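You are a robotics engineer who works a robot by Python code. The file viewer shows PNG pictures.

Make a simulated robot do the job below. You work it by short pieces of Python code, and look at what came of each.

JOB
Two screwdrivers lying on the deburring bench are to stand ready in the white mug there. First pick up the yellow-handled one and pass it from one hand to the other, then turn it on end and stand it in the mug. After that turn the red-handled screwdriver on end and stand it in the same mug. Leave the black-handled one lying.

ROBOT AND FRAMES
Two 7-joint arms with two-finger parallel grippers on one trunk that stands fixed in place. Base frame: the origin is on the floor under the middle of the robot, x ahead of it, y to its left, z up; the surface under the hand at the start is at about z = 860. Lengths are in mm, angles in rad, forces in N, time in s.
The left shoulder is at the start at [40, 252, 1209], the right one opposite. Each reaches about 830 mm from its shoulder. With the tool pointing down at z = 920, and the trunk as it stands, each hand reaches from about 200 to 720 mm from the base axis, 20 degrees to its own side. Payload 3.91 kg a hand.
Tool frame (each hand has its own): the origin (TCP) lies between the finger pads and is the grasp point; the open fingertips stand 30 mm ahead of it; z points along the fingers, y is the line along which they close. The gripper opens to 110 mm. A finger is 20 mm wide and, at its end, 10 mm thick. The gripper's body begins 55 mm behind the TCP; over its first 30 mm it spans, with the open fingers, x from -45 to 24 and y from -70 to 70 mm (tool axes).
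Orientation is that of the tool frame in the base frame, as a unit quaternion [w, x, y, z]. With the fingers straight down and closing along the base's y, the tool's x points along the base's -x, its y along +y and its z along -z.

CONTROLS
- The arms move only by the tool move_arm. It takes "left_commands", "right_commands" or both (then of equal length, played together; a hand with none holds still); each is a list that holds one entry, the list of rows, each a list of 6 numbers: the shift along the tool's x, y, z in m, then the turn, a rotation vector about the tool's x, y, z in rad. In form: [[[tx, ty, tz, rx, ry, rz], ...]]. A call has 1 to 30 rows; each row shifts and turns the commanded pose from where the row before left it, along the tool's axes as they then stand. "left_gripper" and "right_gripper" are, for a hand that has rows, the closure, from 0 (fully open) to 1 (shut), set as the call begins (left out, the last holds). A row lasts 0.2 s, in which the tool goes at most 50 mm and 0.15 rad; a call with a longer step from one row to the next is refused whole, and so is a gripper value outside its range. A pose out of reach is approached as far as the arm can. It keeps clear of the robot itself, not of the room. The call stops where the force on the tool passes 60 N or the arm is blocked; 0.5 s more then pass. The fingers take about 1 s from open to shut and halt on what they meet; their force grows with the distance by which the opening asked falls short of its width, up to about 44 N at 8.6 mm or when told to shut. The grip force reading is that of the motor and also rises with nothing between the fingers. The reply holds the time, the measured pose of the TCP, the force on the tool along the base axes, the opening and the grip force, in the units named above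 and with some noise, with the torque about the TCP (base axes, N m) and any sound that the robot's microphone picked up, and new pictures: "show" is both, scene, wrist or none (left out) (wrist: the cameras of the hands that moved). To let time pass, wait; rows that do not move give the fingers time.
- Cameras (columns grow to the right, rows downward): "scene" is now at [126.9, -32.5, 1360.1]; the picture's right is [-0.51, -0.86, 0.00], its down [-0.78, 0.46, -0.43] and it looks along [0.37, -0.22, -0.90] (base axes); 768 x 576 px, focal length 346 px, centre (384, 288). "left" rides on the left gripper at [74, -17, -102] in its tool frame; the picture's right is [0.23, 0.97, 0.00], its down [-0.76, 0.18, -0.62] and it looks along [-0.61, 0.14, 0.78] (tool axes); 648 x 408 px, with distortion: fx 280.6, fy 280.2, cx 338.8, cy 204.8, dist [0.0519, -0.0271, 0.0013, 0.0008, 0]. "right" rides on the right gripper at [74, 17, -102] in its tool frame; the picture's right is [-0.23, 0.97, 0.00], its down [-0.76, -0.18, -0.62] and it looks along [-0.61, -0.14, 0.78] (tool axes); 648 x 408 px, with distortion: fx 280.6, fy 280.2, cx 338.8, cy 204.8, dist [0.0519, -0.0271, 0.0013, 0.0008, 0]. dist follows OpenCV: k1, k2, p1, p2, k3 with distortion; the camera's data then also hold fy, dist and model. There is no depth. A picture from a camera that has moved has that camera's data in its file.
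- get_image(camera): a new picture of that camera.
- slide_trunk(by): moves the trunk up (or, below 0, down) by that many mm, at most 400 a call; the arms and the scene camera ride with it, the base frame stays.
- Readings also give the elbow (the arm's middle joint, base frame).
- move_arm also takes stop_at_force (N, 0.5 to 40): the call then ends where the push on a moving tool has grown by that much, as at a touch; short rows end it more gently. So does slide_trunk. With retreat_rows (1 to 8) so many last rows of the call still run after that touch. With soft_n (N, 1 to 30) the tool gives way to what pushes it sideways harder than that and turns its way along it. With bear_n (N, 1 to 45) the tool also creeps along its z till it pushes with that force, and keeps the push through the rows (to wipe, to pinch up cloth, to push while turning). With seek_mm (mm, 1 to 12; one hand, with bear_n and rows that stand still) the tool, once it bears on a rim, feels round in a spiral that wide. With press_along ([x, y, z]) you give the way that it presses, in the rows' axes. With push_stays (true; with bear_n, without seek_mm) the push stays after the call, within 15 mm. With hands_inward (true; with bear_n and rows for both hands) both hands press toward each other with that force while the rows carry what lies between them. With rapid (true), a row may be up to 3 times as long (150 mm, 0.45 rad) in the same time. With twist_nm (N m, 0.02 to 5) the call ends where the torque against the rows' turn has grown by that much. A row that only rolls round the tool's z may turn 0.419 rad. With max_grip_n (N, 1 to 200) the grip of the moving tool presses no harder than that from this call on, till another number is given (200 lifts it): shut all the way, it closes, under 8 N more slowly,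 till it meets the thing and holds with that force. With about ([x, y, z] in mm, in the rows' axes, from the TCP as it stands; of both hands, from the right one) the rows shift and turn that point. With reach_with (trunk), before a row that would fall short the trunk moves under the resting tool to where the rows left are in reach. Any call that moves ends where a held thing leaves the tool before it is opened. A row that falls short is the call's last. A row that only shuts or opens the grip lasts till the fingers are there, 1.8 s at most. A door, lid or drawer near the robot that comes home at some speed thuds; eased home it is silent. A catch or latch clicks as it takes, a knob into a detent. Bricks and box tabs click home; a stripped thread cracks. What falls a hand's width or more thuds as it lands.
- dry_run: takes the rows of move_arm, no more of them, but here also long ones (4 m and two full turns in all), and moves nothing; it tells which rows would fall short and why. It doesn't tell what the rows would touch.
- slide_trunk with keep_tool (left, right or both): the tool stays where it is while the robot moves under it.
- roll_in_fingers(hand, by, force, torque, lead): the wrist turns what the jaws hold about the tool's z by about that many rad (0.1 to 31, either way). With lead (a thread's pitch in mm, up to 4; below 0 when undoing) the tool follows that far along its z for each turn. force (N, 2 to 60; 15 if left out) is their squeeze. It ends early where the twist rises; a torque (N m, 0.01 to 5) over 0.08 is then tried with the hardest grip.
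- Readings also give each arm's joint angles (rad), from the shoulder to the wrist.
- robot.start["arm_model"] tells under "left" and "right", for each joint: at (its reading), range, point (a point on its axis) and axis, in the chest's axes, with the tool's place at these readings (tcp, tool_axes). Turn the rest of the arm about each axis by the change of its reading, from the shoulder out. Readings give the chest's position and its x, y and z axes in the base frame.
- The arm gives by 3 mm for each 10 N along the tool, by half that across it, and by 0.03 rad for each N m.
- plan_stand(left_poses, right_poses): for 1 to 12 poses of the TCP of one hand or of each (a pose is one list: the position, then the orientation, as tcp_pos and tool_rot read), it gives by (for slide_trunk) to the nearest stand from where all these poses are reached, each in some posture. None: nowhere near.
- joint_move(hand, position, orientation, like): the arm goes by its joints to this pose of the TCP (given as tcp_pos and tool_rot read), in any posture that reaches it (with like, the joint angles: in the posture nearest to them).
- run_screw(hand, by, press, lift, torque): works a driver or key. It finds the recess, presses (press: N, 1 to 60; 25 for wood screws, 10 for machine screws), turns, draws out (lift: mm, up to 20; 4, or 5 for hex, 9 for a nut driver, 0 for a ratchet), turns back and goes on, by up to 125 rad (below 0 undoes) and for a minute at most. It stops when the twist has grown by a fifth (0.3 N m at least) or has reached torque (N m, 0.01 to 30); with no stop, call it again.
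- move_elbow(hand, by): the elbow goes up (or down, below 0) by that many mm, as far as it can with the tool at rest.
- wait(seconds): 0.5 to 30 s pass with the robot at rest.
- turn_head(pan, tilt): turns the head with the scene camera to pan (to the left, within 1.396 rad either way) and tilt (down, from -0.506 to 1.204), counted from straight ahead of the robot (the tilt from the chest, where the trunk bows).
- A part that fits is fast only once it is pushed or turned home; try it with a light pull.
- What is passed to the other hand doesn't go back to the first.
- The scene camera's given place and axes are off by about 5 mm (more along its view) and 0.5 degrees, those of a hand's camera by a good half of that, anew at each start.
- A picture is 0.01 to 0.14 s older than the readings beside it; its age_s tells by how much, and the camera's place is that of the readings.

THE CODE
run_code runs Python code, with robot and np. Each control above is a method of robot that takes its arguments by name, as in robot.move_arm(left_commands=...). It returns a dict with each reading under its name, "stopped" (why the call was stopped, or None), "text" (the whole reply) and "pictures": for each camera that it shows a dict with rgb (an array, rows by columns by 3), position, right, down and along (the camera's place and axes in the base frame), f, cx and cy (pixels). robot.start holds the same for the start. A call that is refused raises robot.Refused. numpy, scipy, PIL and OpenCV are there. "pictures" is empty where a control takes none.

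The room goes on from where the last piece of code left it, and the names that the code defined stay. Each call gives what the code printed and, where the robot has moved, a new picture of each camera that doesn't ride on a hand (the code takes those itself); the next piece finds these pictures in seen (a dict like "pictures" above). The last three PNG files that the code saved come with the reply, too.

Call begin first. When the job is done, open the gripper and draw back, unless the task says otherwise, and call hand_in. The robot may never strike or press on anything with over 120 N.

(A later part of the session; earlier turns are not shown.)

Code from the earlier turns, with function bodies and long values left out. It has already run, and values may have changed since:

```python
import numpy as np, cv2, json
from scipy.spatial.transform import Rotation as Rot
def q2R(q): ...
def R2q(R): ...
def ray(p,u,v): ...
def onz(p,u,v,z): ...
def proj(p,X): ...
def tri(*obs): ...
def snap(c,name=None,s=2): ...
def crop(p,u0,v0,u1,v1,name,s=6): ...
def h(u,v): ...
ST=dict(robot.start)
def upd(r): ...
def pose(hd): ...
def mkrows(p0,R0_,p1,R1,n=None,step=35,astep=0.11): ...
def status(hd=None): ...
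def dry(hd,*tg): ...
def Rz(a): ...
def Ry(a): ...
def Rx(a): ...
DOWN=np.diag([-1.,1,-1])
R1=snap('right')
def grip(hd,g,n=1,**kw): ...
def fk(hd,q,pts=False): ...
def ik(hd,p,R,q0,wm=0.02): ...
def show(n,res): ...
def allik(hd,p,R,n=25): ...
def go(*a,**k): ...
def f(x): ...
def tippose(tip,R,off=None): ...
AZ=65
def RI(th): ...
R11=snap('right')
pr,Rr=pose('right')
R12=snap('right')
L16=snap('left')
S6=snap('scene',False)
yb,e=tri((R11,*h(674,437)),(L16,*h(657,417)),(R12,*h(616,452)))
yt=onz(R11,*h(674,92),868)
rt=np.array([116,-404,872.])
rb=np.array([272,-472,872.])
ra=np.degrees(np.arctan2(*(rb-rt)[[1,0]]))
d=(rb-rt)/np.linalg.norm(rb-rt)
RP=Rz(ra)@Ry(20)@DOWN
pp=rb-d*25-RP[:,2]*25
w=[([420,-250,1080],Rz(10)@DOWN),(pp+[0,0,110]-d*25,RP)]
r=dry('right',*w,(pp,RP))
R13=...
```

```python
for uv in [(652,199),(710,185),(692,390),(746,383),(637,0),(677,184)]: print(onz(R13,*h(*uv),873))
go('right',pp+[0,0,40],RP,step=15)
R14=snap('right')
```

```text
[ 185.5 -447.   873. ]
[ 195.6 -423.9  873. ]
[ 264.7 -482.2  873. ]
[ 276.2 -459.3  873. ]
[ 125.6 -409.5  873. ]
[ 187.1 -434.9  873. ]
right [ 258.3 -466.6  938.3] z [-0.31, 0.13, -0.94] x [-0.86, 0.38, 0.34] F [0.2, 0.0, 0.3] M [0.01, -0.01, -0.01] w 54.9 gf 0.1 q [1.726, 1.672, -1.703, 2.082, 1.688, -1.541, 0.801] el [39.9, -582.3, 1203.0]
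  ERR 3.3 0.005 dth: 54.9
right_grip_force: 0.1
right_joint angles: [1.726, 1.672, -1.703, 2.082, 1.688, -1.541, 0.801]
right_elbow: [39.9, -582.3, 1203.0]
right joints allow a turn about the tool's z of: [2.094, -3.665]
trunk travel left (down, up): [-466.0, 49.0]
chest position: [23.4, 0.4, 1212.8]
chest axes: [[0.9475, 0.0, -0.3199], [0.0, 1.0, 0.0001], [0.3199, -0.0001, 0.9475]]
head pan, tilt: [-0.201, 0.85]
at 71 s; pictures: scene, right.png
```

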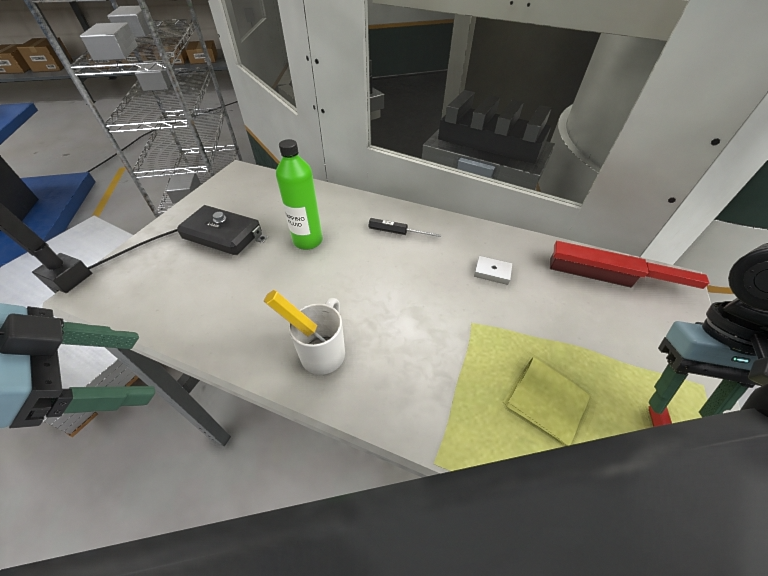

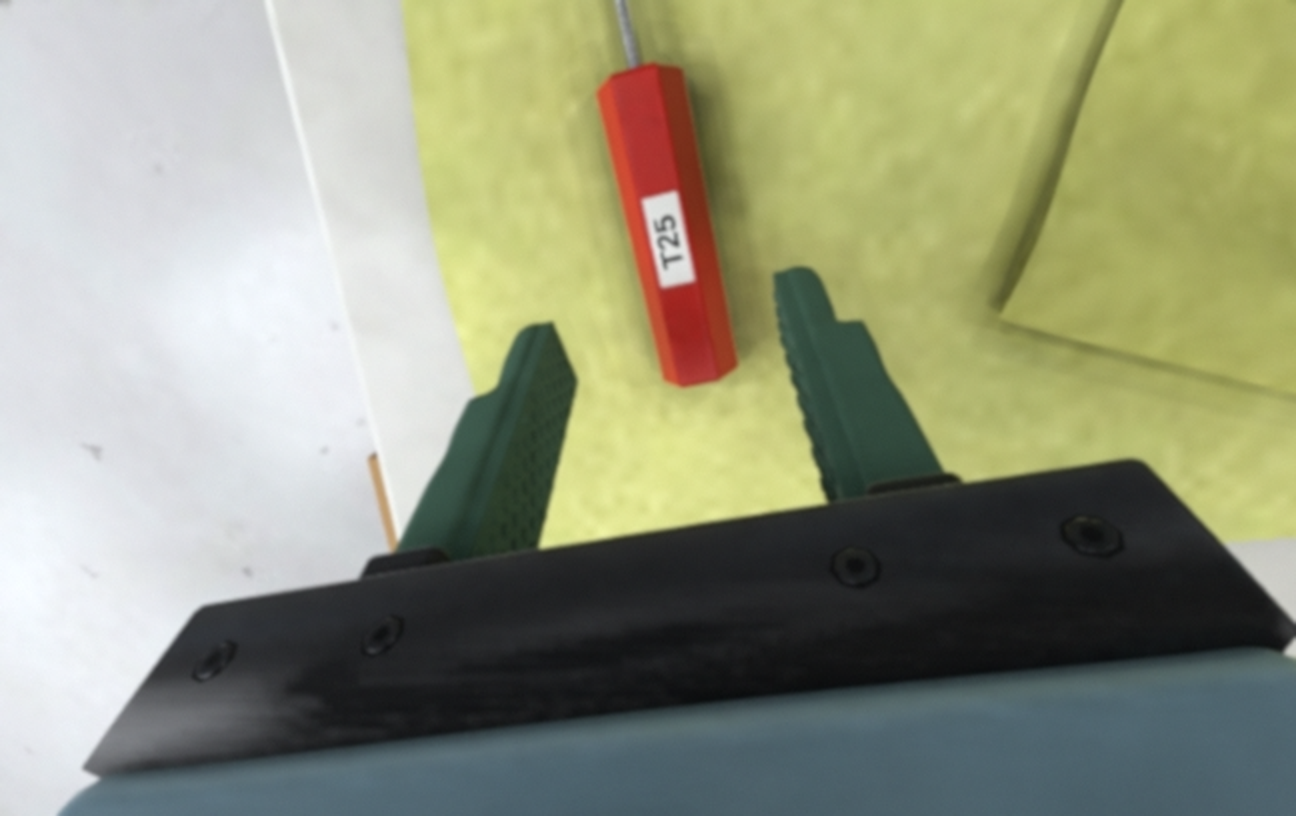

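```python
for a,b in [((652,199),(597,95)),((710,185),(683,68)),((692,390),(664,378)),((746,383),(737,365)),((681,270),(641,198)),((706,266),(678,191)),((693,331),(661,289)),((718,327),(696,282))]:
    print(tri((R13,*h(*a)),(R14,*h(*b))), onz(R14,*h(*b),873))
print(tri((R13,*h(932,350)),(R14,*h(1000,318))))
print(tri((R1,*h(538,257)),(R13,*h(699,298)),(R14,*h(669,240))))
print(tri((L16,*h(91,225)),(R1,*h(575,92))))
```

```text
(array([ 186.1, -446.7,  879.4]), [0.3, 0.3]) [ 184.4 -447.4  873. ]
(array([ 196.2, -423.9,  883. ]), [0.1, 0.1]) [ 194.1 -423.1  873. ]
(array([ 266.1, -483.7,  867.3]), [0.3, 0.3]) [ 265.3 -482.5  873. ]
(array([ 272.6, -457.4,  887.2]), [0.0, 0.0]) [ 275.7 -459.3  873. ]
(array([ 216.2, -452.2,  889.5]), [0.0, 0.0]) [ 214.4 -453.9  873. ]
(array([ 220.9, -442.7,  889.9]), [0.1, 0.1]) [ 219.6 -443.4  873. ]
(array([ 239.8, -462.7,  889.6]), [0.1, 0.1]) [ 240.3 -465.3  873. ]
(array([ 243.9, -452.5,  893.8]), [0.1, 0.1]) [ 245.2 -454.7  873. ]
(array([ 310.7, -383.1,  870.7]), [0.0, 0.0])
(array([ 230.9, -454.6,  878.6]), [2.2, 0.7, 1.6])
(array([ 113.9, -404.8,  869. ]), [1.8, 1.8])
at 71 s; pictures: none, as the robot has not moved
```

```python
rb=np.array([270.5,-470.8,874]);ra=-23.7;d=np.array([np.cos(np.radians(ra)),np.sin(np.radians(ra)),0])
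RP=Rz(ra)@Ry(20)@DOWN
g=rb-d*25
pp=g-RP[:,2]*24+RP[:,1]*0.8
print(pp)
go('right',pp+[0,0,10],RP,step=8,grip=0.55,stop_at_force=4)
r=go('right',pp+[0,0,-6],RP,step=1.5,stop_at_force=2.5)
pr,Rr=pose('right');print('low corner',(pr+Rr@[-10,0,30]))
R15=snap('right')
```

```text
[ 255.4 -463.3  896.6]
right [ 255.1 -461.5  906.2] z [-0.31, 0.14, -0.94] x [-0.86, 0.37, 0.34] F [-0.7, 1.3, 0.1] M [0.04, -0.05, 0.01] w 49.8 gf 0.0 q [1.667, 1.648, -1.751, 2.066, 1.651, -1.44, 0.794] el [42.8, -585.0, 1198.2]
STOPPED stopped in row 11 (right hand): the force on the tool changed by as much as was asked; the commanded pose now lies on the row's line, as far along as the tool got
right [ 256.1 -464.6  893.2] z [-0.31, 0.14, -0.94] x [-0.86, 0.38, 0.34] F [0.9, -0.6, 0.4] M [0.02, 0.0, 0.01] w 49.8 gf 0.0 q [1.641, 1.628, -1.765, 2.04, 1.641, -1.401, 0.791] el [53.0, -587.7, 1198.4]
  ERR 3.0 0.005 rn about the tool's z of: [2.094, -3.665]
trunk travel left (down, up): [-462.0, 52.0]
chest position: [23.1, 0.6, 1212.8]
chest axes: [[0.9475, 0.0, -0.3197], [0.0, 1.0, -0.0001], [0.3197, 0.0001, 0.9475]]
head pan, tilt: [-0.201, 0.85]
stopped in row 11 (right hand): the force on the tool changed by as much as was asked; the commanded pose now lies on the row's line, as far along as the tool got
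   >> stopped in row 11 (right hand): the force on the tool changed by as much as was asked; the commanded pose now lies on the row's line, as far along as the tool got
low corner [ 255.3 -464.2  861.6]
at 75 s; pictures: scene, right.png
```

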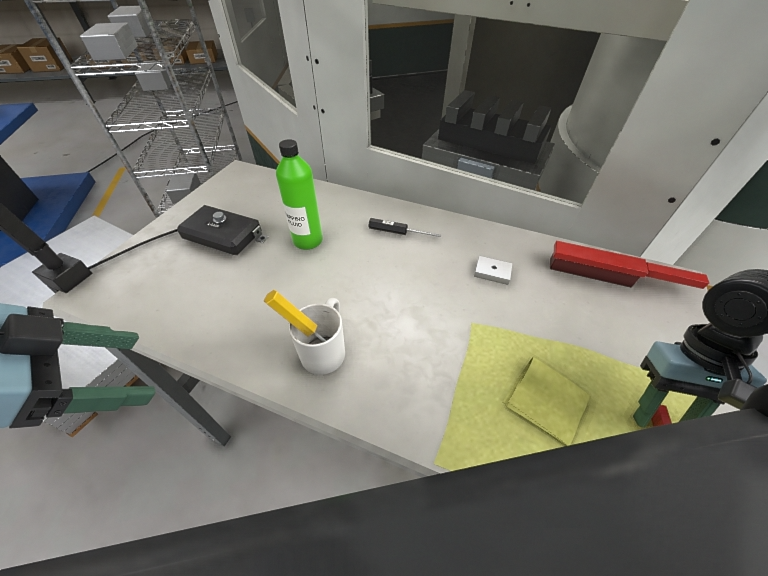

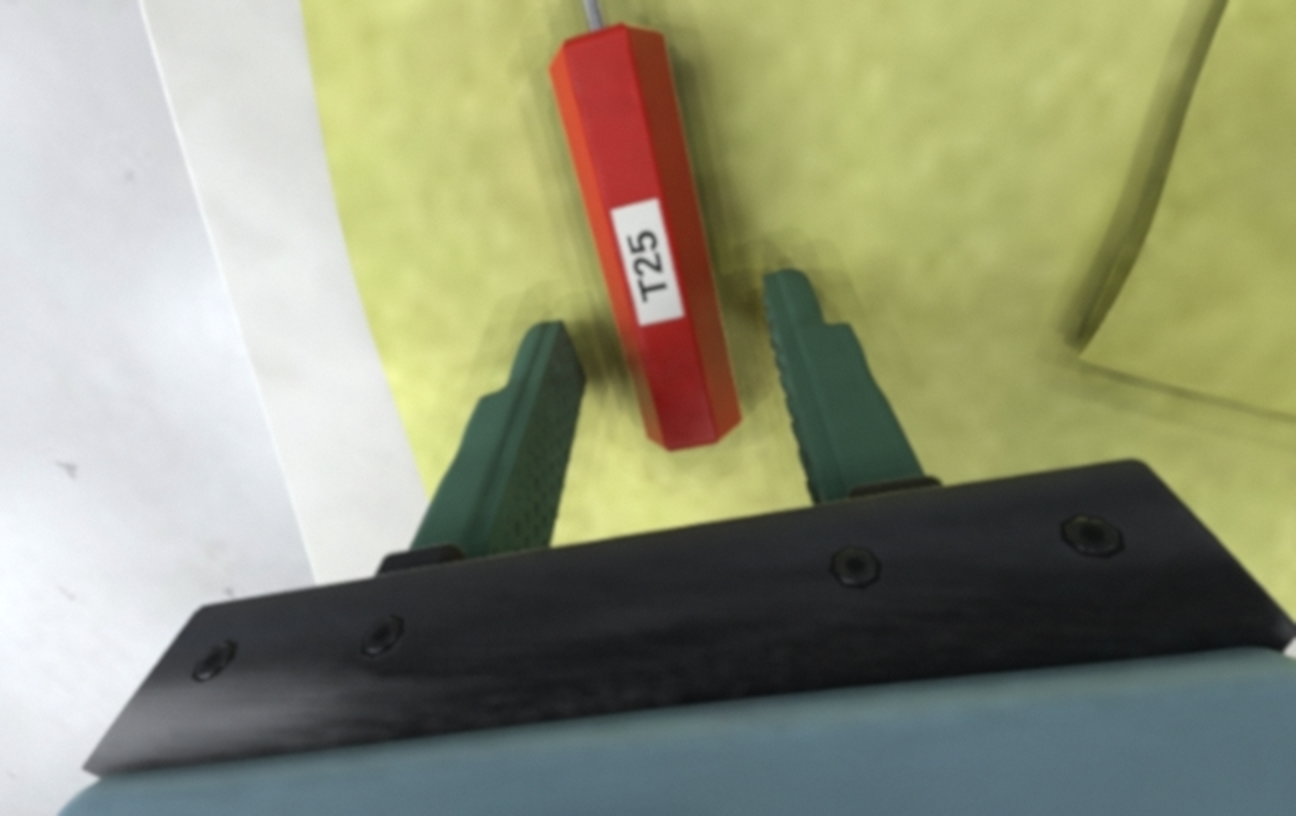

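```python
pr,Rr=pose('right')
go('right',pr+[0,0,2.5],Rr,step=2.5)
grip('right',1.0,max_grip_n=32)
r=upd(robot.wait(seconds=0.5));status('right')
R16=snap('right','a');PG,RG=pose('right')
go('right',PG+[0,0,25],RG,step=6)
R17=snap('right','b');L17=snap('left')
```

```text
right [ 256.4 -464.1  895.9] z [-0.31, 0.14, -0.94] x [-0.86, 0.38, 0.34] F [-0.1, -0.2, 0.5] M [-0.05, 0.01, -0.01] w 49.8 gf 0.1 q [1.642, 1.634, -1.759, 2.042, 1.644, -1.408, 0.791] el [46.1, -584.0, 1198.4]
right [ 256.5 -464.1  896. ] z [-0.31, 0.14, -0.94] x [-0.86, 0.38, 0.34] F [0.1, 0.0, 0.0] M [0.0, -0.01, -0.03] w 24.8 gf 26.5 q [1.642, 1.634, -1.759, 2.044, 1.644, -1.408, 0.791] el [46.1, -584.0, 1198.4]
right [ 256.5 -464.1  896. ] z [-0.31, 0.14, -0.94] x [-0.86, 0.38, 0.34] F [0.7, -0.1, -0.2] M [0.01, 0.01, -0.03] w 24.8 gf 26.2 q [1.644, 1.634, -1.759, 2.044, 1.644, -1.408, 0.791] el [46.1, -584.0, 1198.4]
right [ 255.6 -463.   920.9] z [-0.31, 0.14, -0.94] x [-0.86, 0.38, 0.34] F [0.1, 0.5, -1.2] M [-0.01, 0.0, -0.03] w 24.8 gf 26.4 q [1.669, 1.663, -1.705, 2.075, 1.672, -1.478, 0.799] el [39.5, -587.6, 1201.4]
at 79 s; pictures: scene, a.png, b.png, left.png
```

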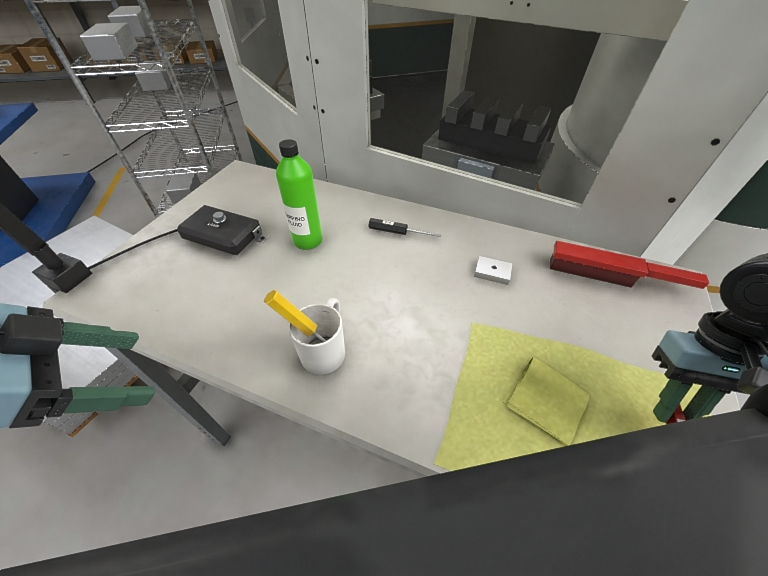

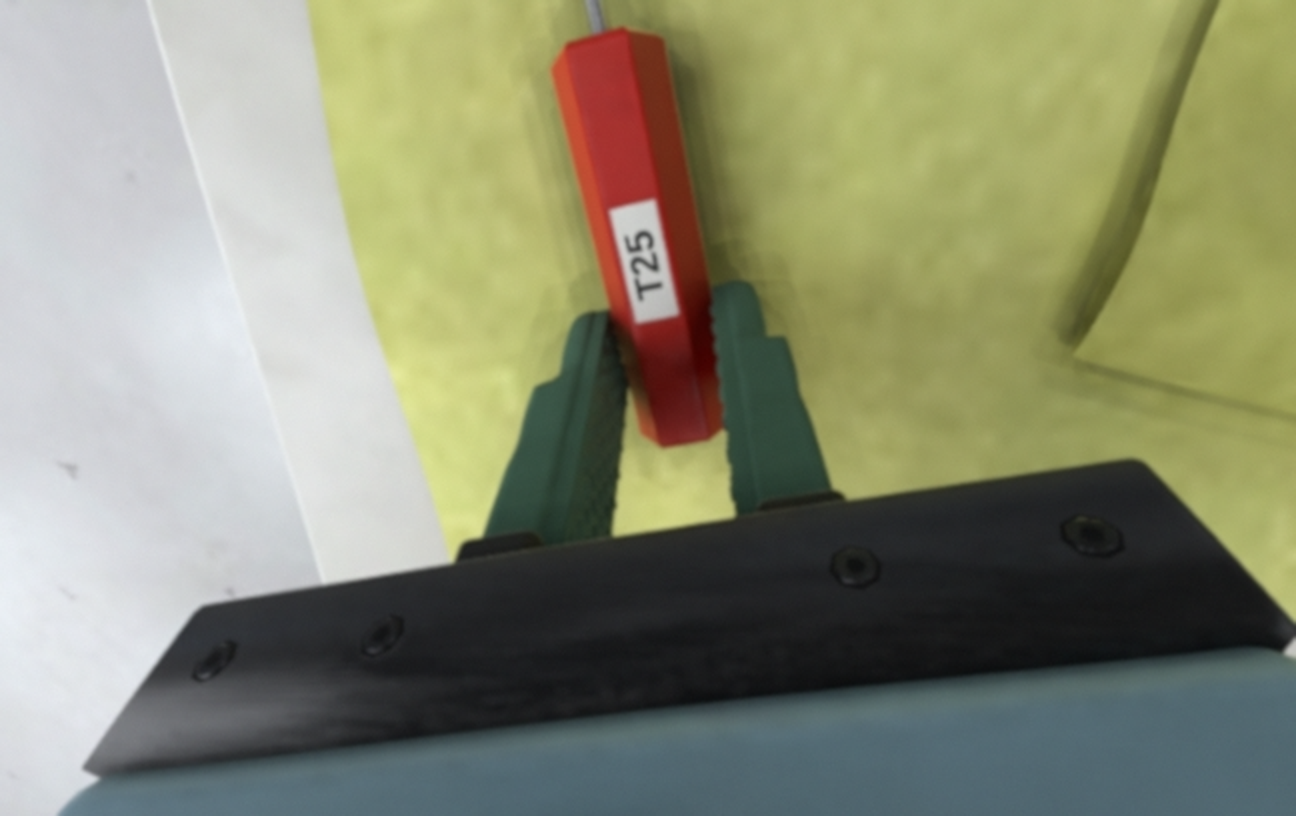

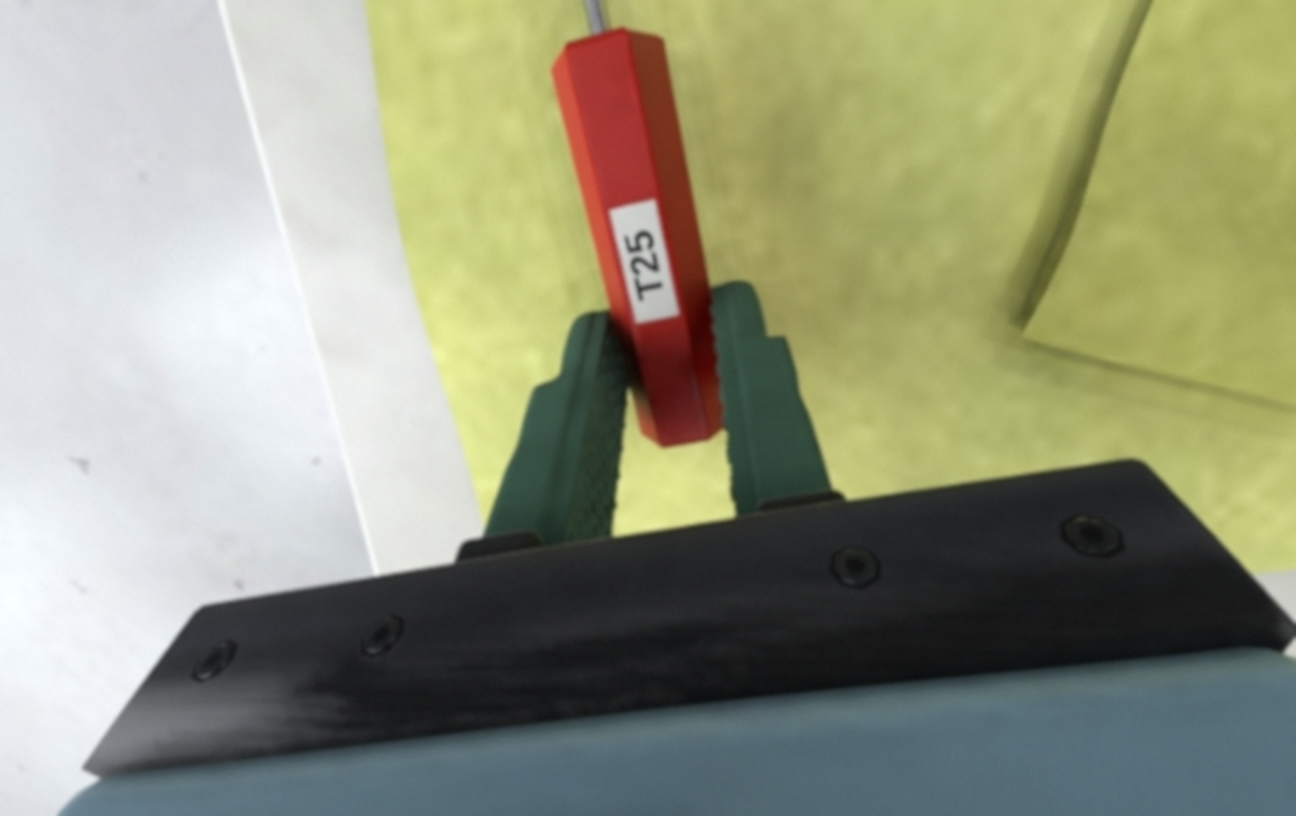

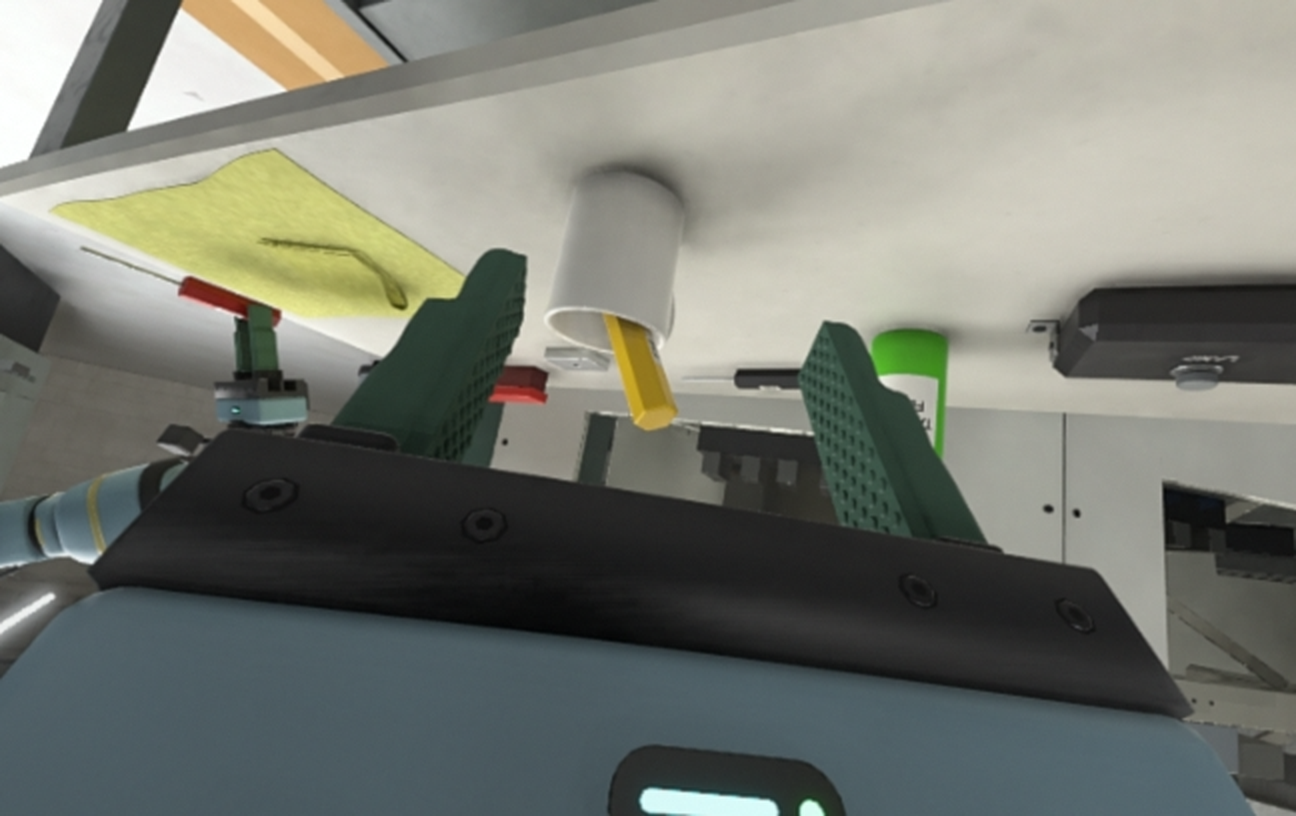

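```python
RB=RG.T@(np.array([270.5,-470.8,873])-PG);RT=RG.T@(np.array([114,-402.5,873])-PG);print(RB,RT)
RB[1]=0;RT[1]=0
RA=(RT-RB)/np.linalg.norm(RT-RB);print(RA*100,np.linalg.norm(RT-RB))
MC=np.array([466.5,27,0.])
yt=np.array([457.5,-5.5,868]);ya=np.array([np.cos(np.radians(74.7))*np.sin(np.radians(31.6)),np.sin(np.radians(74.7))*np.sin(np.radians(31.6)),np.cos(np.radians(31.6))])
def surf(t,a,rs):
    e1=np.cross(a,[0,0,1.]);e1/=np.linalg.norm(e1)+1e-9
    if np.linalg.norm(e1)<.5:e1=np.array([1.,0,0])
    e2=np.cross(a,e1);an=np.linspace(0,2*np.pi,16,endpoint=False)
    ring=np.outer(np.cos(an),e1)+np.outer(np.sin(an),e2)
    return np.vstack([t+a*s+ring*(rs if s<82 else 12.5) for s in np.r_[np.arange(0,82,3),np.arange(82,171,3)]])
def sdf(P,t,a,rs):
    s=(P-t)@a;r=np.linalg.norm(P-t-np.outer(s,a),axis=1)
    def cyl(s0,s1,R):
        ds=np.maximum(s0-s,s-s1);dr=r-R
        return np.minimum(np.maximum(ds,dr),0)+np.hypot(np.maximum(ds,0),np.maximum(dr,0))
    return np.minimum(cyl(0,82,rs),cyl(82,170,12.5))
def dirv(az,th): az,th=np.radians([az,th]);return np.array([np.cos(az)*np.sin(th),np.sin(az)*np.sin(th),np.cos(th)])
def clear(t,a):
    P=surf(t,a,2.6);cy=sdf(P,yt,ya,2.4).min()
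    an=np.linspace(0,2*np.pi,120);rim=MC+np.stack([36.5*np.cos(an),36.5*np.sin(an),955+0*an],1)
    return round(cy,1),round(sdf(rim,t,a,2.6).min(),1),round(34-np.linalg.norm((t-MC)[:2])-2.6,1)
for laz in (165,195,225,255,285,315,345):
  for off in (-20,-15,-10,10,15,20):
    l=dirv(laz,90);n=np.array([-l[1],l[0],0])
    t=MC+n*off-l*np.sqrt(30.5**2-off**2)+[0,0,868]
    th=10
    while clear(t,dirv(laz,th))[1]>0.5: th+=0.5
    c=clear(t,dirv(laz,th))
    if c[0]>0: print(laz,off,th,c)
```

```text
[-22.5  -0.5  16.3] [137.9  -1.6  74.8]
[93.9  0.  34.3] 170.75119268810747
165 15 26.5 (np.float64(3.0), np.float64(0.5), np.float64(0.9))
165 20 22.0 (np.float64(6.3), np.float64(0.3), np.float64(0.9))
195 10 29.5 (np.float64(1.9), np.float64(-0.3), np.float64(0.9))
195 15 26.5 (np.float64(4.8), np.float64(0.5), np.float64(0.9))
195 20 22.0 (np.float64(7.7), np.float64(0.3), np.float64(0.9))
225 10 29.5 (np.float64(2.6), np.float64(-0.3), np.float64(0.9))
225 15 26.5 (np.float64(4.2), np.float64(0.5), np.float64(0.9))
225 20 22.0 (np.float64(6.7), np.float64(0.3), np.float64(0.9))
255 -20 22.0 (np.float64(4.2), np.float64(0.3), np.float64(0.9))
255 -15 26.5 (np.float64(2.4), np.float64(0.5), np.float64(0.9))
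255 -10 29.5 (np.float64(1.4), np.float64(-0.2), np.float64(0.9))
255 10 29.5 (np.float64(1.5), np.float64(-0.3), np.float64(0.9))
255 15 26.5 (np.float64(2.5), np.float64(0.5), np.float64(0.9))
255 20 22.0 (np.float64(4.2), np.float64(0.3), np.float64(0.9))
285 -20 22.0 (np.float64(6.6), np.float64(0.3), np.float64(0.9))
285 -15 27.0 (np.float64(4.6), np.float64(-0.2), np.float64(0.9))
285 -10 29.5 (np.float64(2.6), np.float64(-0.2), np.float64(0.9))
315 -20 22.0 (np.float64(7.7), np.float64(0.3), np.float64(0.9))
315 -15 27.0 (np.float64(5.3), np.float64(-0.2), np.float64(0.9))
315 -10 29.5 (np.float64(1.9), np.float64(-0.2), np.float64(0.9))
345 -20 22.0 (np.float64(6.0), np.float64(0.3), np.float64(0.9))
345 -15 27.0 (np.float64(2.9), np.float64(-0.2), np.float64(0.9))
at 79 s; pictures: none, as the robot has not moved
```

```python
R0v=Rot.align_vectors([[0,0,-1],[0,1,0]],[RA,[0,1,0]])[0].as_matrix()   # tip down, tool z toward +x
print(R0v@RA,R0v[:,2]*10)
def RR2(hz,laz,th):
    l=dirv(laz,90);n=np.array([-l[1],l[0],0])
    return Rot.from_rotvec(n*np.radians(th)).as_matrix()@Rz(hz)@R0v
def tipat(laz,off,z=868,rr=30.5):
    l=dirv(laz,90);n=np.array([-l[1],l[0],0])
    return MC+n*off-l*np.sqrt(rr**2-off**2)+[0,0,z]
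for hz,laz,off in [(45,285,-13),(60,300,-13),(75,315,-13),(45,315,-13),(45,165,15),(60,180,14),(75,195,13)]:
    p,R=tippose(tipat(laz,off),RR2(hz,laz,27),RT)
    res=ik('right',p,R,np.array([1.2,0.7,-1.2,2.1,1.0,-0.5,0.2]),wm=0.005);show((hz,laz,p),res)
    print('    z',R[:,2]*10,'wrist',fk('right',res[0],True)[2][5],'cam',p+R@[74,17,-102],'body',min((p+R@[24,s*70,-55])[2] for s in (1,-1)))
```

```text
[ 0.  0. -1.] [ 9.4  0.  -3.4]
(45, 285, array([ 448.5,  -32.8, 1001.1])) [0.57, 0.52, -0.68, 2.18, 0.52, -0.49, 0.49] err 0.0 marg 0.33 el [ 135.9 -400.3  922.3]
    z [ 6.4  7.7 -0.9] wrist [ 327.4 -178.2 1018.6] cam [345.4 -86.5 949.5] body 956.6870556327464
(60, 300, array([ 464.6,  -35.5, 1001.1])) [1.15, 0.81, -1.27, 2.01, 1.15, -0.06, 0.27] err 0.0 marg 0.5 el [ 231.3 -473.6 1043.6]
    z [ 4.2  9.  -0.9] wrist [ 385.2 -207.2 1018.7] cam [ 378.9 -114.   949.5] body 956.6870556327464
(75, 315, array([ 480.8,  -33.8, 1001.1])) [0.91, 0.6, -0.8, 1.78, 1.99, -0.67, -0.72] err 0.0 marg 0.73 el [ 218.1 -421.6  978.9]
    z [ 1.7  9.8 -0.9] wrist [ 448.6 -220.3 1018.7] cam [ 418.4 -131.9  949.5] body 956.6870556327464
(45, 315, array([ 471.4,  -28.8, 1006.3])) [0.89, 0.62, -0.86, 2.14, 0.67, -0.68, 0.71] err 0.0 marg 0.38 el [ 209.5 -426.9  976.5]
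    z [ 5.5  7.7 -3.1] wrist [ 366.1 -175.9 1064.4] cam [363.9 -92.7 983.2] body 971.2458487521907
(45, 165, array([ 405.1,    7.3, 1001.1])) [0.56, 0.44, -0.93, 2.29, -0.26, -0.71, 0.27] err 0.0 marg 0.22 el [ 132.5 -372.4  908.3]
    z [ 7.7  6.4 -0.9] wrist [ 259.7 -113.7 1018.6] cam [330.5 -72.6 936.1] body 956.6870556327464
(60, 180, array([ 412.9,   -6.9, 1001.1])) [0.69, 0.62, -0.91, 2.24, 0.26, -0.44, 0.01] err 0.0 marg 0.28 el [ 160.6 -425.3  946.8]
    z [ 5.7  8.1 -0.9] wrist [ 303.7 -161.4 1018.6] cam [ 361.5 -103.4  936.1] body 956.6870556327464
(75, 195, array([ 423.7,  -18.5, 1001.1])) [1.18, 0.83, -1.36, 2.1, 0.72, -0.05, -0.13] err 0.0 marg 0.42 el [ 232.6 -476.3 1048.9]
    z [ 3.4  9.3 -0.9] wrist [ 358.3 -196.1 1018.6] cam [ 399.  -125.   936.1] body 956.6870556327464
at 79 s; pictures: none, as the robot has not moved
```

```python
HZ,LAZ,OFF=45,315,-16
tf=tipat(LAZ,OFF,rr=28.5)
th=10
while clear(tf,dirv(LAZ,th))[1]>0.5: th+=0.5
print(tf,th,clear(tf,dirv(LAZ,th)))
a=dirv(LAZ,22)
print([clear(tf+a*s,a) for s in range(0,130,15)])
w=[(np.array([300,-430,1020.]),Rz(-15)@Ry(5)@DOWN),(np.array([400,-300,1110.]),Rz(25)@Ry(-35)@DOWN),tippose([450,-110,985],RR2(HZ,LAZ,5),RT),tippose(tf+a*125,RR2(HZ,LAZ,22),RT),tippose(tf,RR2(HZ,LAZ,22),RT)]
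for p,R in w: print(p,p+R@RT)
r=dry('right',*w)
if 'every row' in r['text']:
    for p,R in w[:3]:
        go('right',p,R,step=22,astep=0.08)
        if ST['right_elbow'][2]<1020: break
    R18=snap('right');L18=snap('left')
```

```text
[438.5  32.4 868. ] 25.0 (np.float64(6.1), np.float64(-0.1), np.float64(2.9))
[(np.float64(4.1), np.float64(3.8), np.float64(2.9)), (np.float64(8.2), np.float64(3.8), np.float64(7.3)), (np.float64(8.2), np.float64(12.3), np.float64(11.2)), (np.float64(8.2), np.float64(13.7), np.float64(14.0)), (np.float64(9.9), np.float64(13.7), np.float64(15.4)), (np.float64(13.4), np.float64(13.7), np.float64(14.8)), (np.float64(16.7), np.float64(13.7), np.float64(12.5)), (np.float64(26.8), np.float64(15.0), np.float64(8.9)), (np.float64(37.2), np.float64(24.5), np.float64(4.7))]
[ 300. -430. 1020.] [ 161.  -392.7  957.5]
[ 400. -300. 1110.] [ 336.5 -329.6  969.6]
[ 443.3 -135.8 1139.6] [ 450. -110.  985.]
[ 496.5  -58.1 1127.8] [471.6  -0.7 983.9]
[ 463.4  -25.  1011.9] [438.5  32.4 868. ]
every row is in reach
right [ 298.8 -431.4 1019. ] z [-0.09, 0.02, -1.0] x [-0.96, 0.26, 0.09] F [-0.8, 0.3, -0.2] M [0.03, 0.03, -0.02] w 24.8 gf 26.7 q [1.796, 1.644, -1.468, 2.25, 1.648, -1.627, 0.873] el [47.1, -585.6, 1209.7]
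right [ 400.6 -297.4 1110.4] z [0.52, 0.25, -0.82] x [-0.74, -0.36, -0.57] F [0.1, 0.0, -0.3] M [0.0, 0.0, -0.02] w 24.8 gf 26.3 q [1.859, 1.45, -1.293, 2.419, 1.426, -1.211, 0.571] el [111.6, -578.0, 1212.3]
right [ 443.7 -136.8 1138.6] z [0.65, 0.68, -0.35] x [-0.31, -0.18, -0.93] F [-0.2, -0.7, 0.0] M [-0.01, 0.03, -0.02] w 24.8 gf 26.2 q [1.744, 1.173, -1.396, 2.433, 0.759, -0.606, 0.956] el [197.2, -546.2, 1184.7]
at 86 s; pictures: scene, right.png, left.png
```

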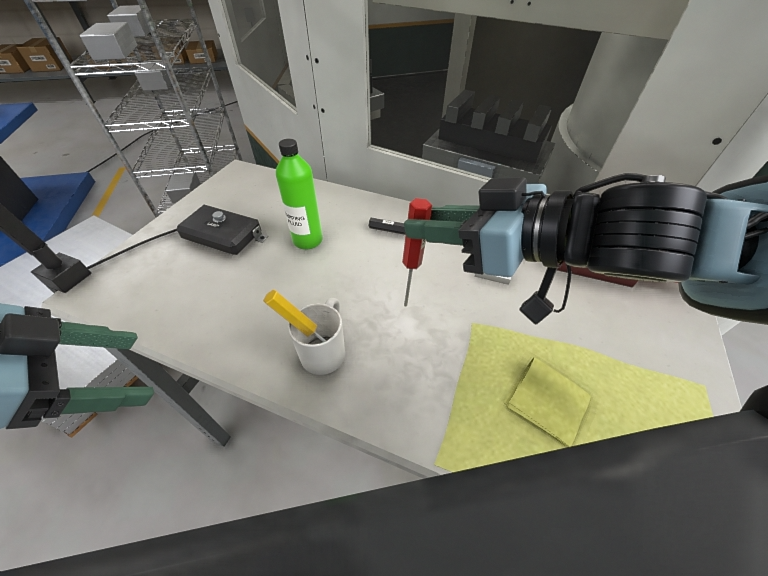

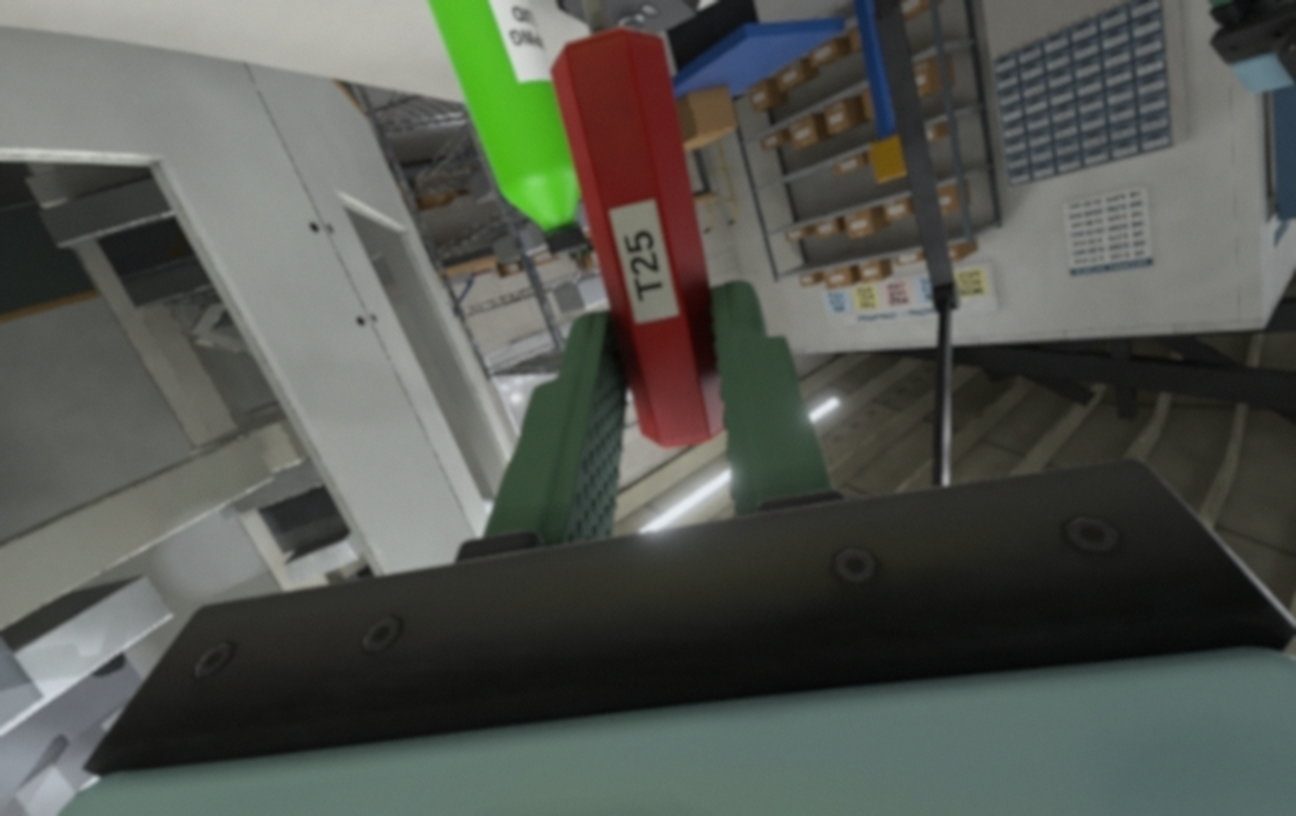

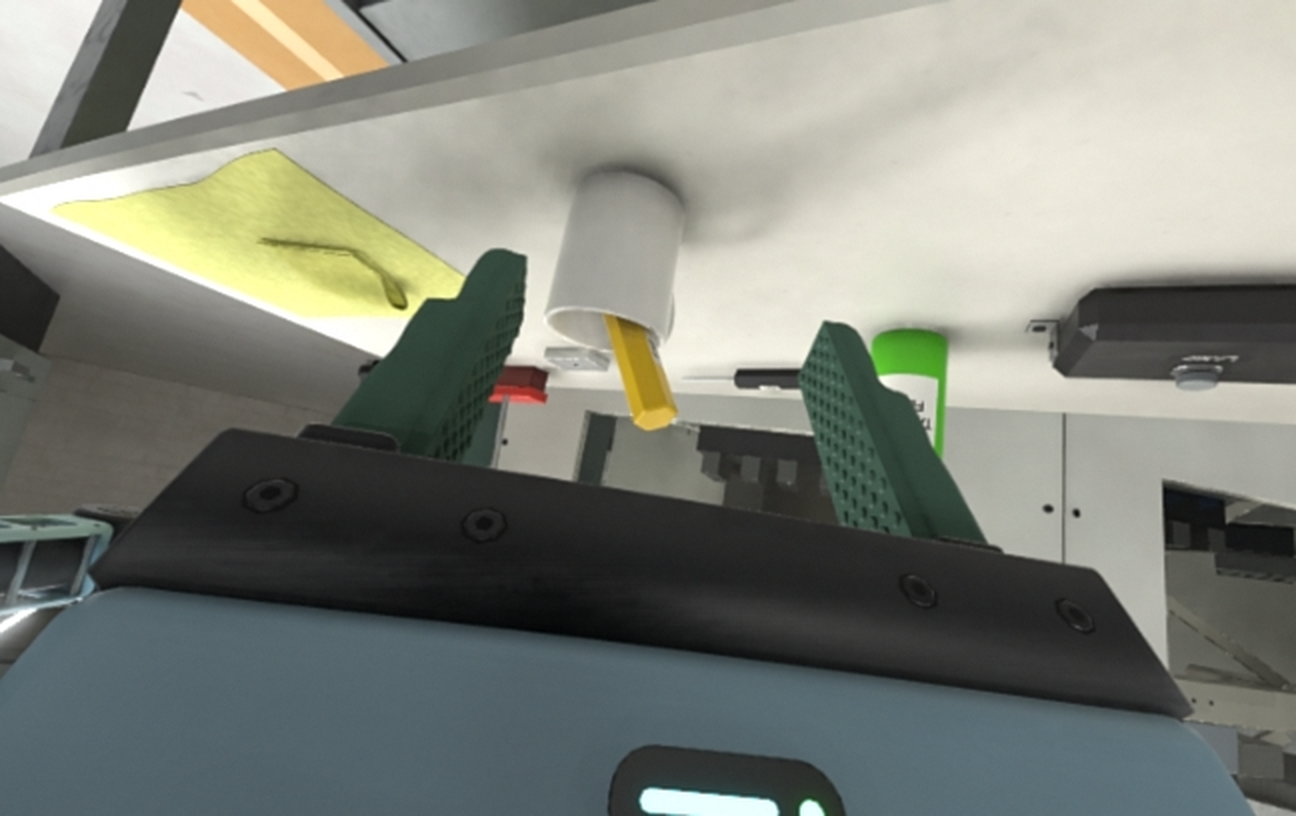

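```python
go('right',*w[3],step=18,astep=0.06)
L19=snap('left','a')
go('left',[405,160,1090],Rz(-62)@Ry(-12)@DOWN,step=22,astep=0.08,grip=0.0)
L20=snap('left');S7=snap('scene',False)
crop(S7,260,230,400,390,'s',7)
pr,Rr=pose('right');T=pr+Rr@RT;print(T,proj(L19,T)*2,proj(L20,T)*2,(proj(S7,T)-[260,230])*7)
print('mug',proj(L20,MC+[0,0,955])*2,(proj(S7,MC+[0,0,955])-[260,230])*7)
```

```text
right [ 496.6  -56.7 1129.5] z [0.57, 0.76, -0.32] x [-0.49, 0.01, -0.87] F [-0.6, -0.9, -0.7] M [0.04, 0.01, 0.03] w 24.8 gf 26.9 q [1.658, 0.864, -1.36, 2.169, 0.784, -0.557, 1.126] el [271.9, -485.0, 1160.6]
left [ 407.2  159.  1089.2] z [0.1, -0.19, -0.98] x [-0.46, 0.86, -0.21] F [-0.7, 0.1, 0.5] M [0.01, -0.03, -0.03] w 110.1 gf 0.1 q [2.061, 0.848, -1.541, 2.149, 1.703, -1.433, 0.229] el [277.6, 482.3, 1248.6]
[472.    0.4 985.2] [[594.6 387.1]] [[593.9 441.1]] [[479. 542.]]
mug [[619.9 375. ]] [[372.9 669.8]]
at 90 s; pictures: scene, a.png, left.png, s.png
```

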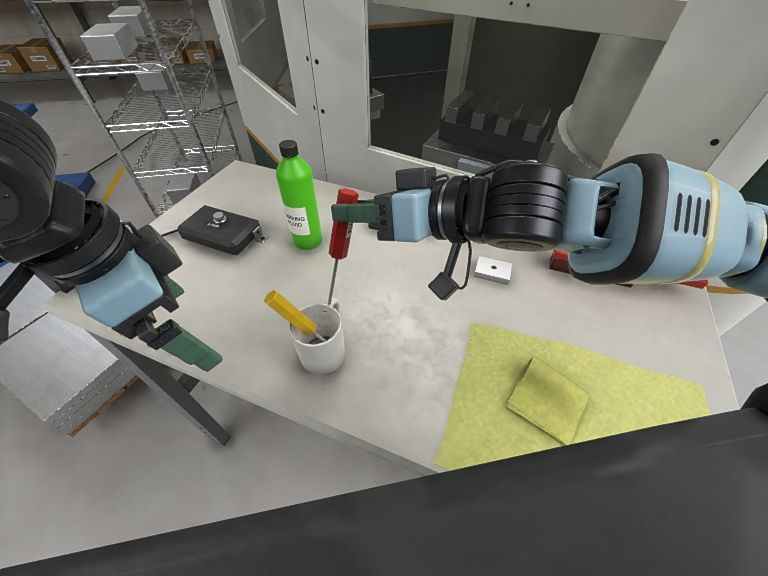

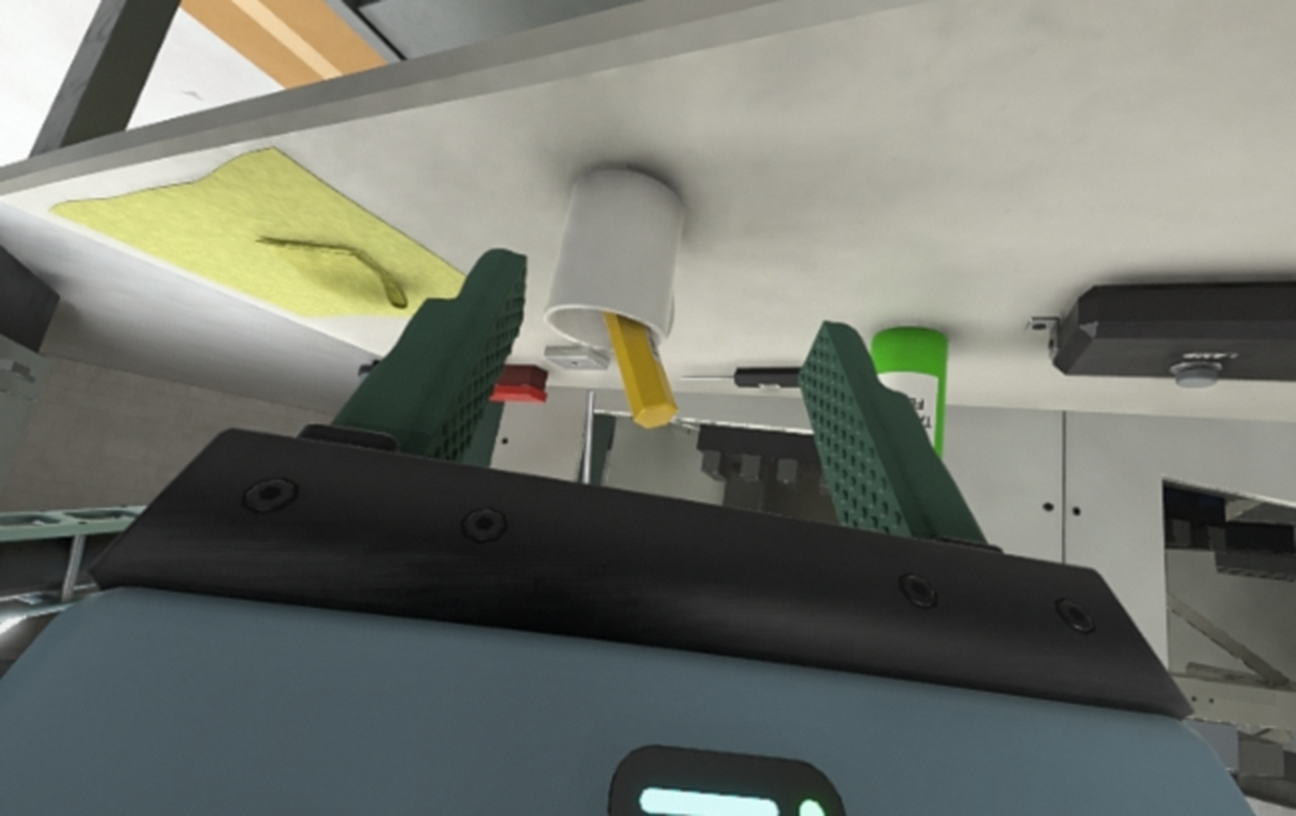

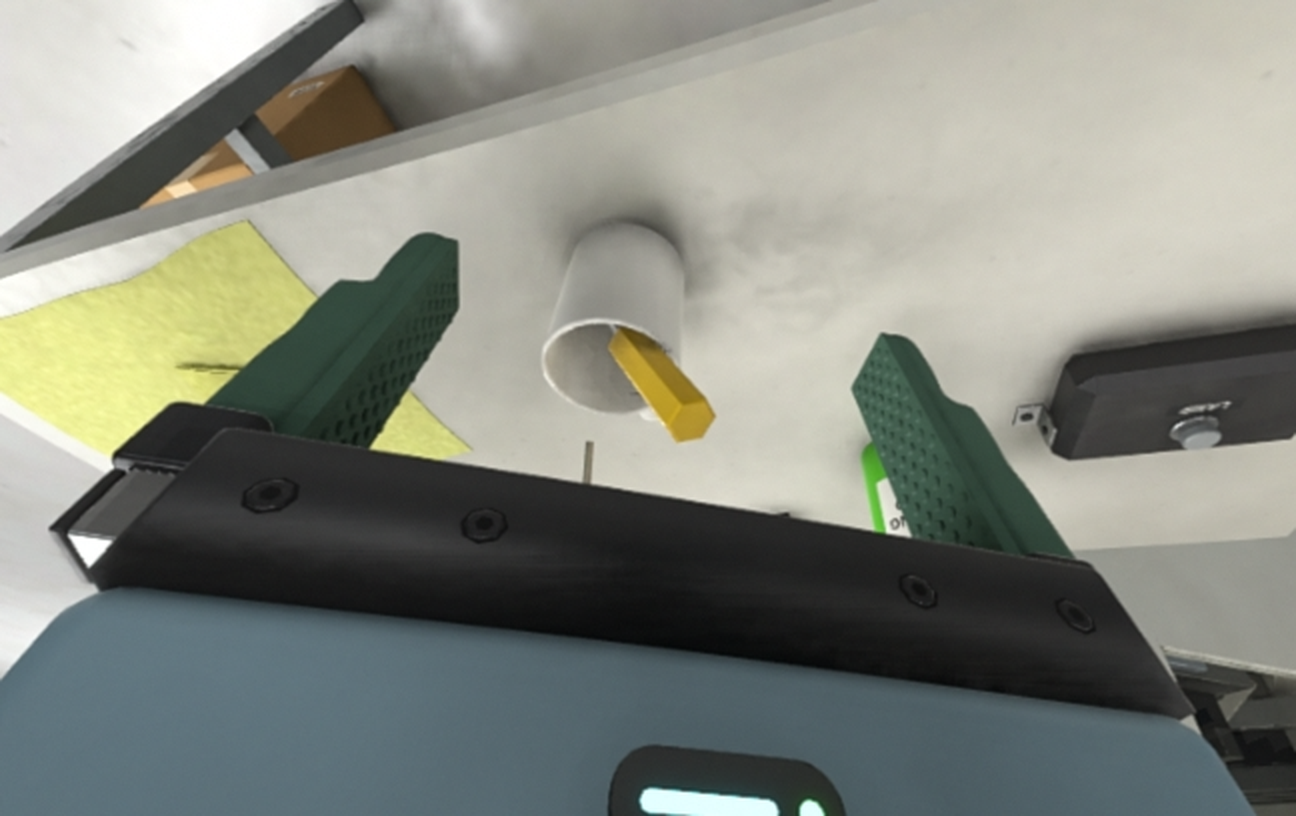

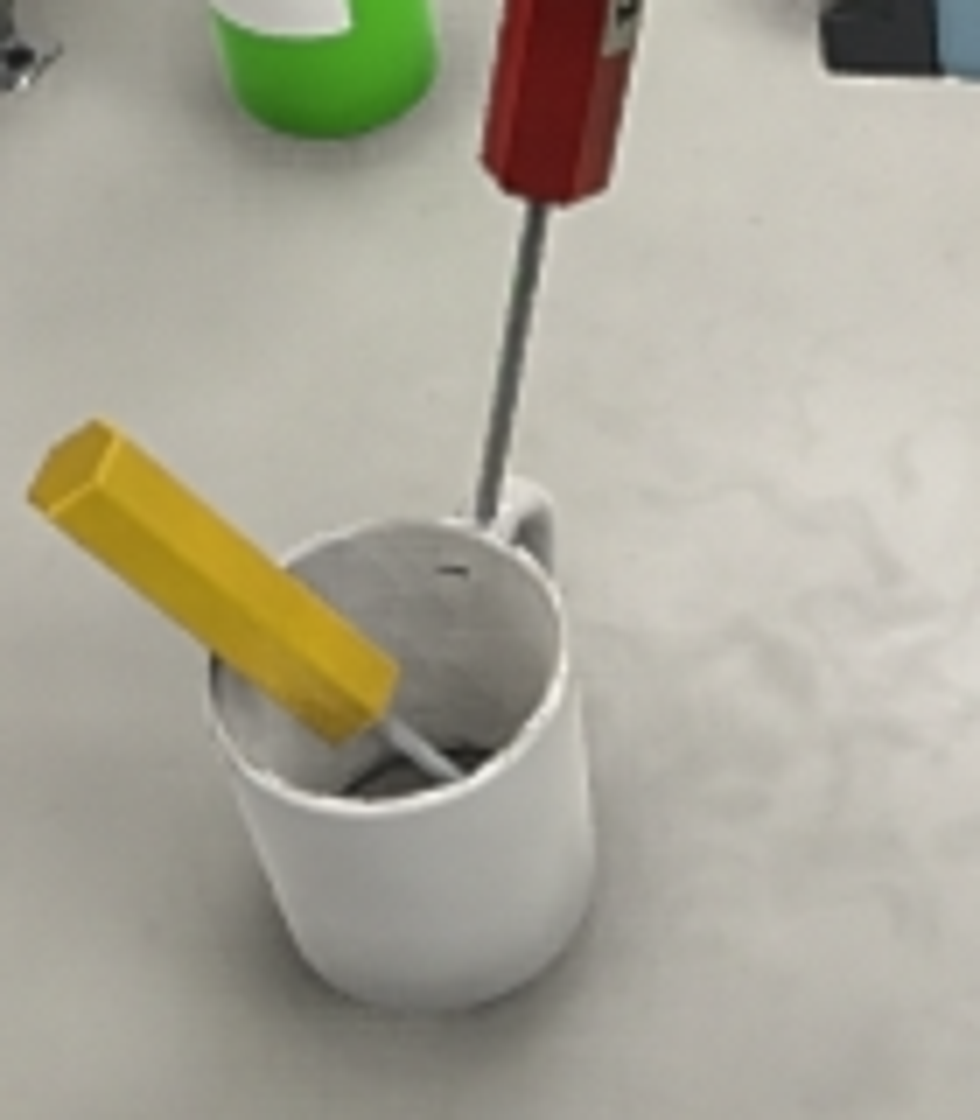

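```python
RF=RR2(HZ,LAZ,22)
go('right',*tippose(tf+a*70,RF,RT),step=6,stop_at_force=3)
if ST['right_elbow'][2]>1020 and not ST['stopped']:
    go('right',*tippose(tf+a*20,RF,RT),step=5,stop_at_force=3)
L21=snap('left');S8=snap('scene',False);R19=snap('right')
crop(S8,260,230,400,390,'s',7)
```

```text
right [ 483.   -46.3 1076.8] z [0.57, 0.76, -0.31] x [-0.49, 0.01, -0.87] F [0.2, -0.1, -0.7] M [-0.02, 0.01, 0.03] w 24.8 gf 26.1 q [1.473, 0.834, -1.328, 2.199, 0.564, -0.571, 1.187] el [268.4, -478.8, 1114.8]
right [ 467.5  -29.3 1031. ] z [0.58, 0.75, -0.31] x [-0.49, 0.01, -0.87] F [-0.8, 0.4, -0.1] M [-0.01, -0.02, 0.0] w 24.8 gf 26.8 q [1.34, 0.784, -1.326, 2.197, 0.368, -0.592, 1.248] el [263.0, -465.0, 1076.4]
at 95 s; pictures: scene, left.png, right.png, s.png
```

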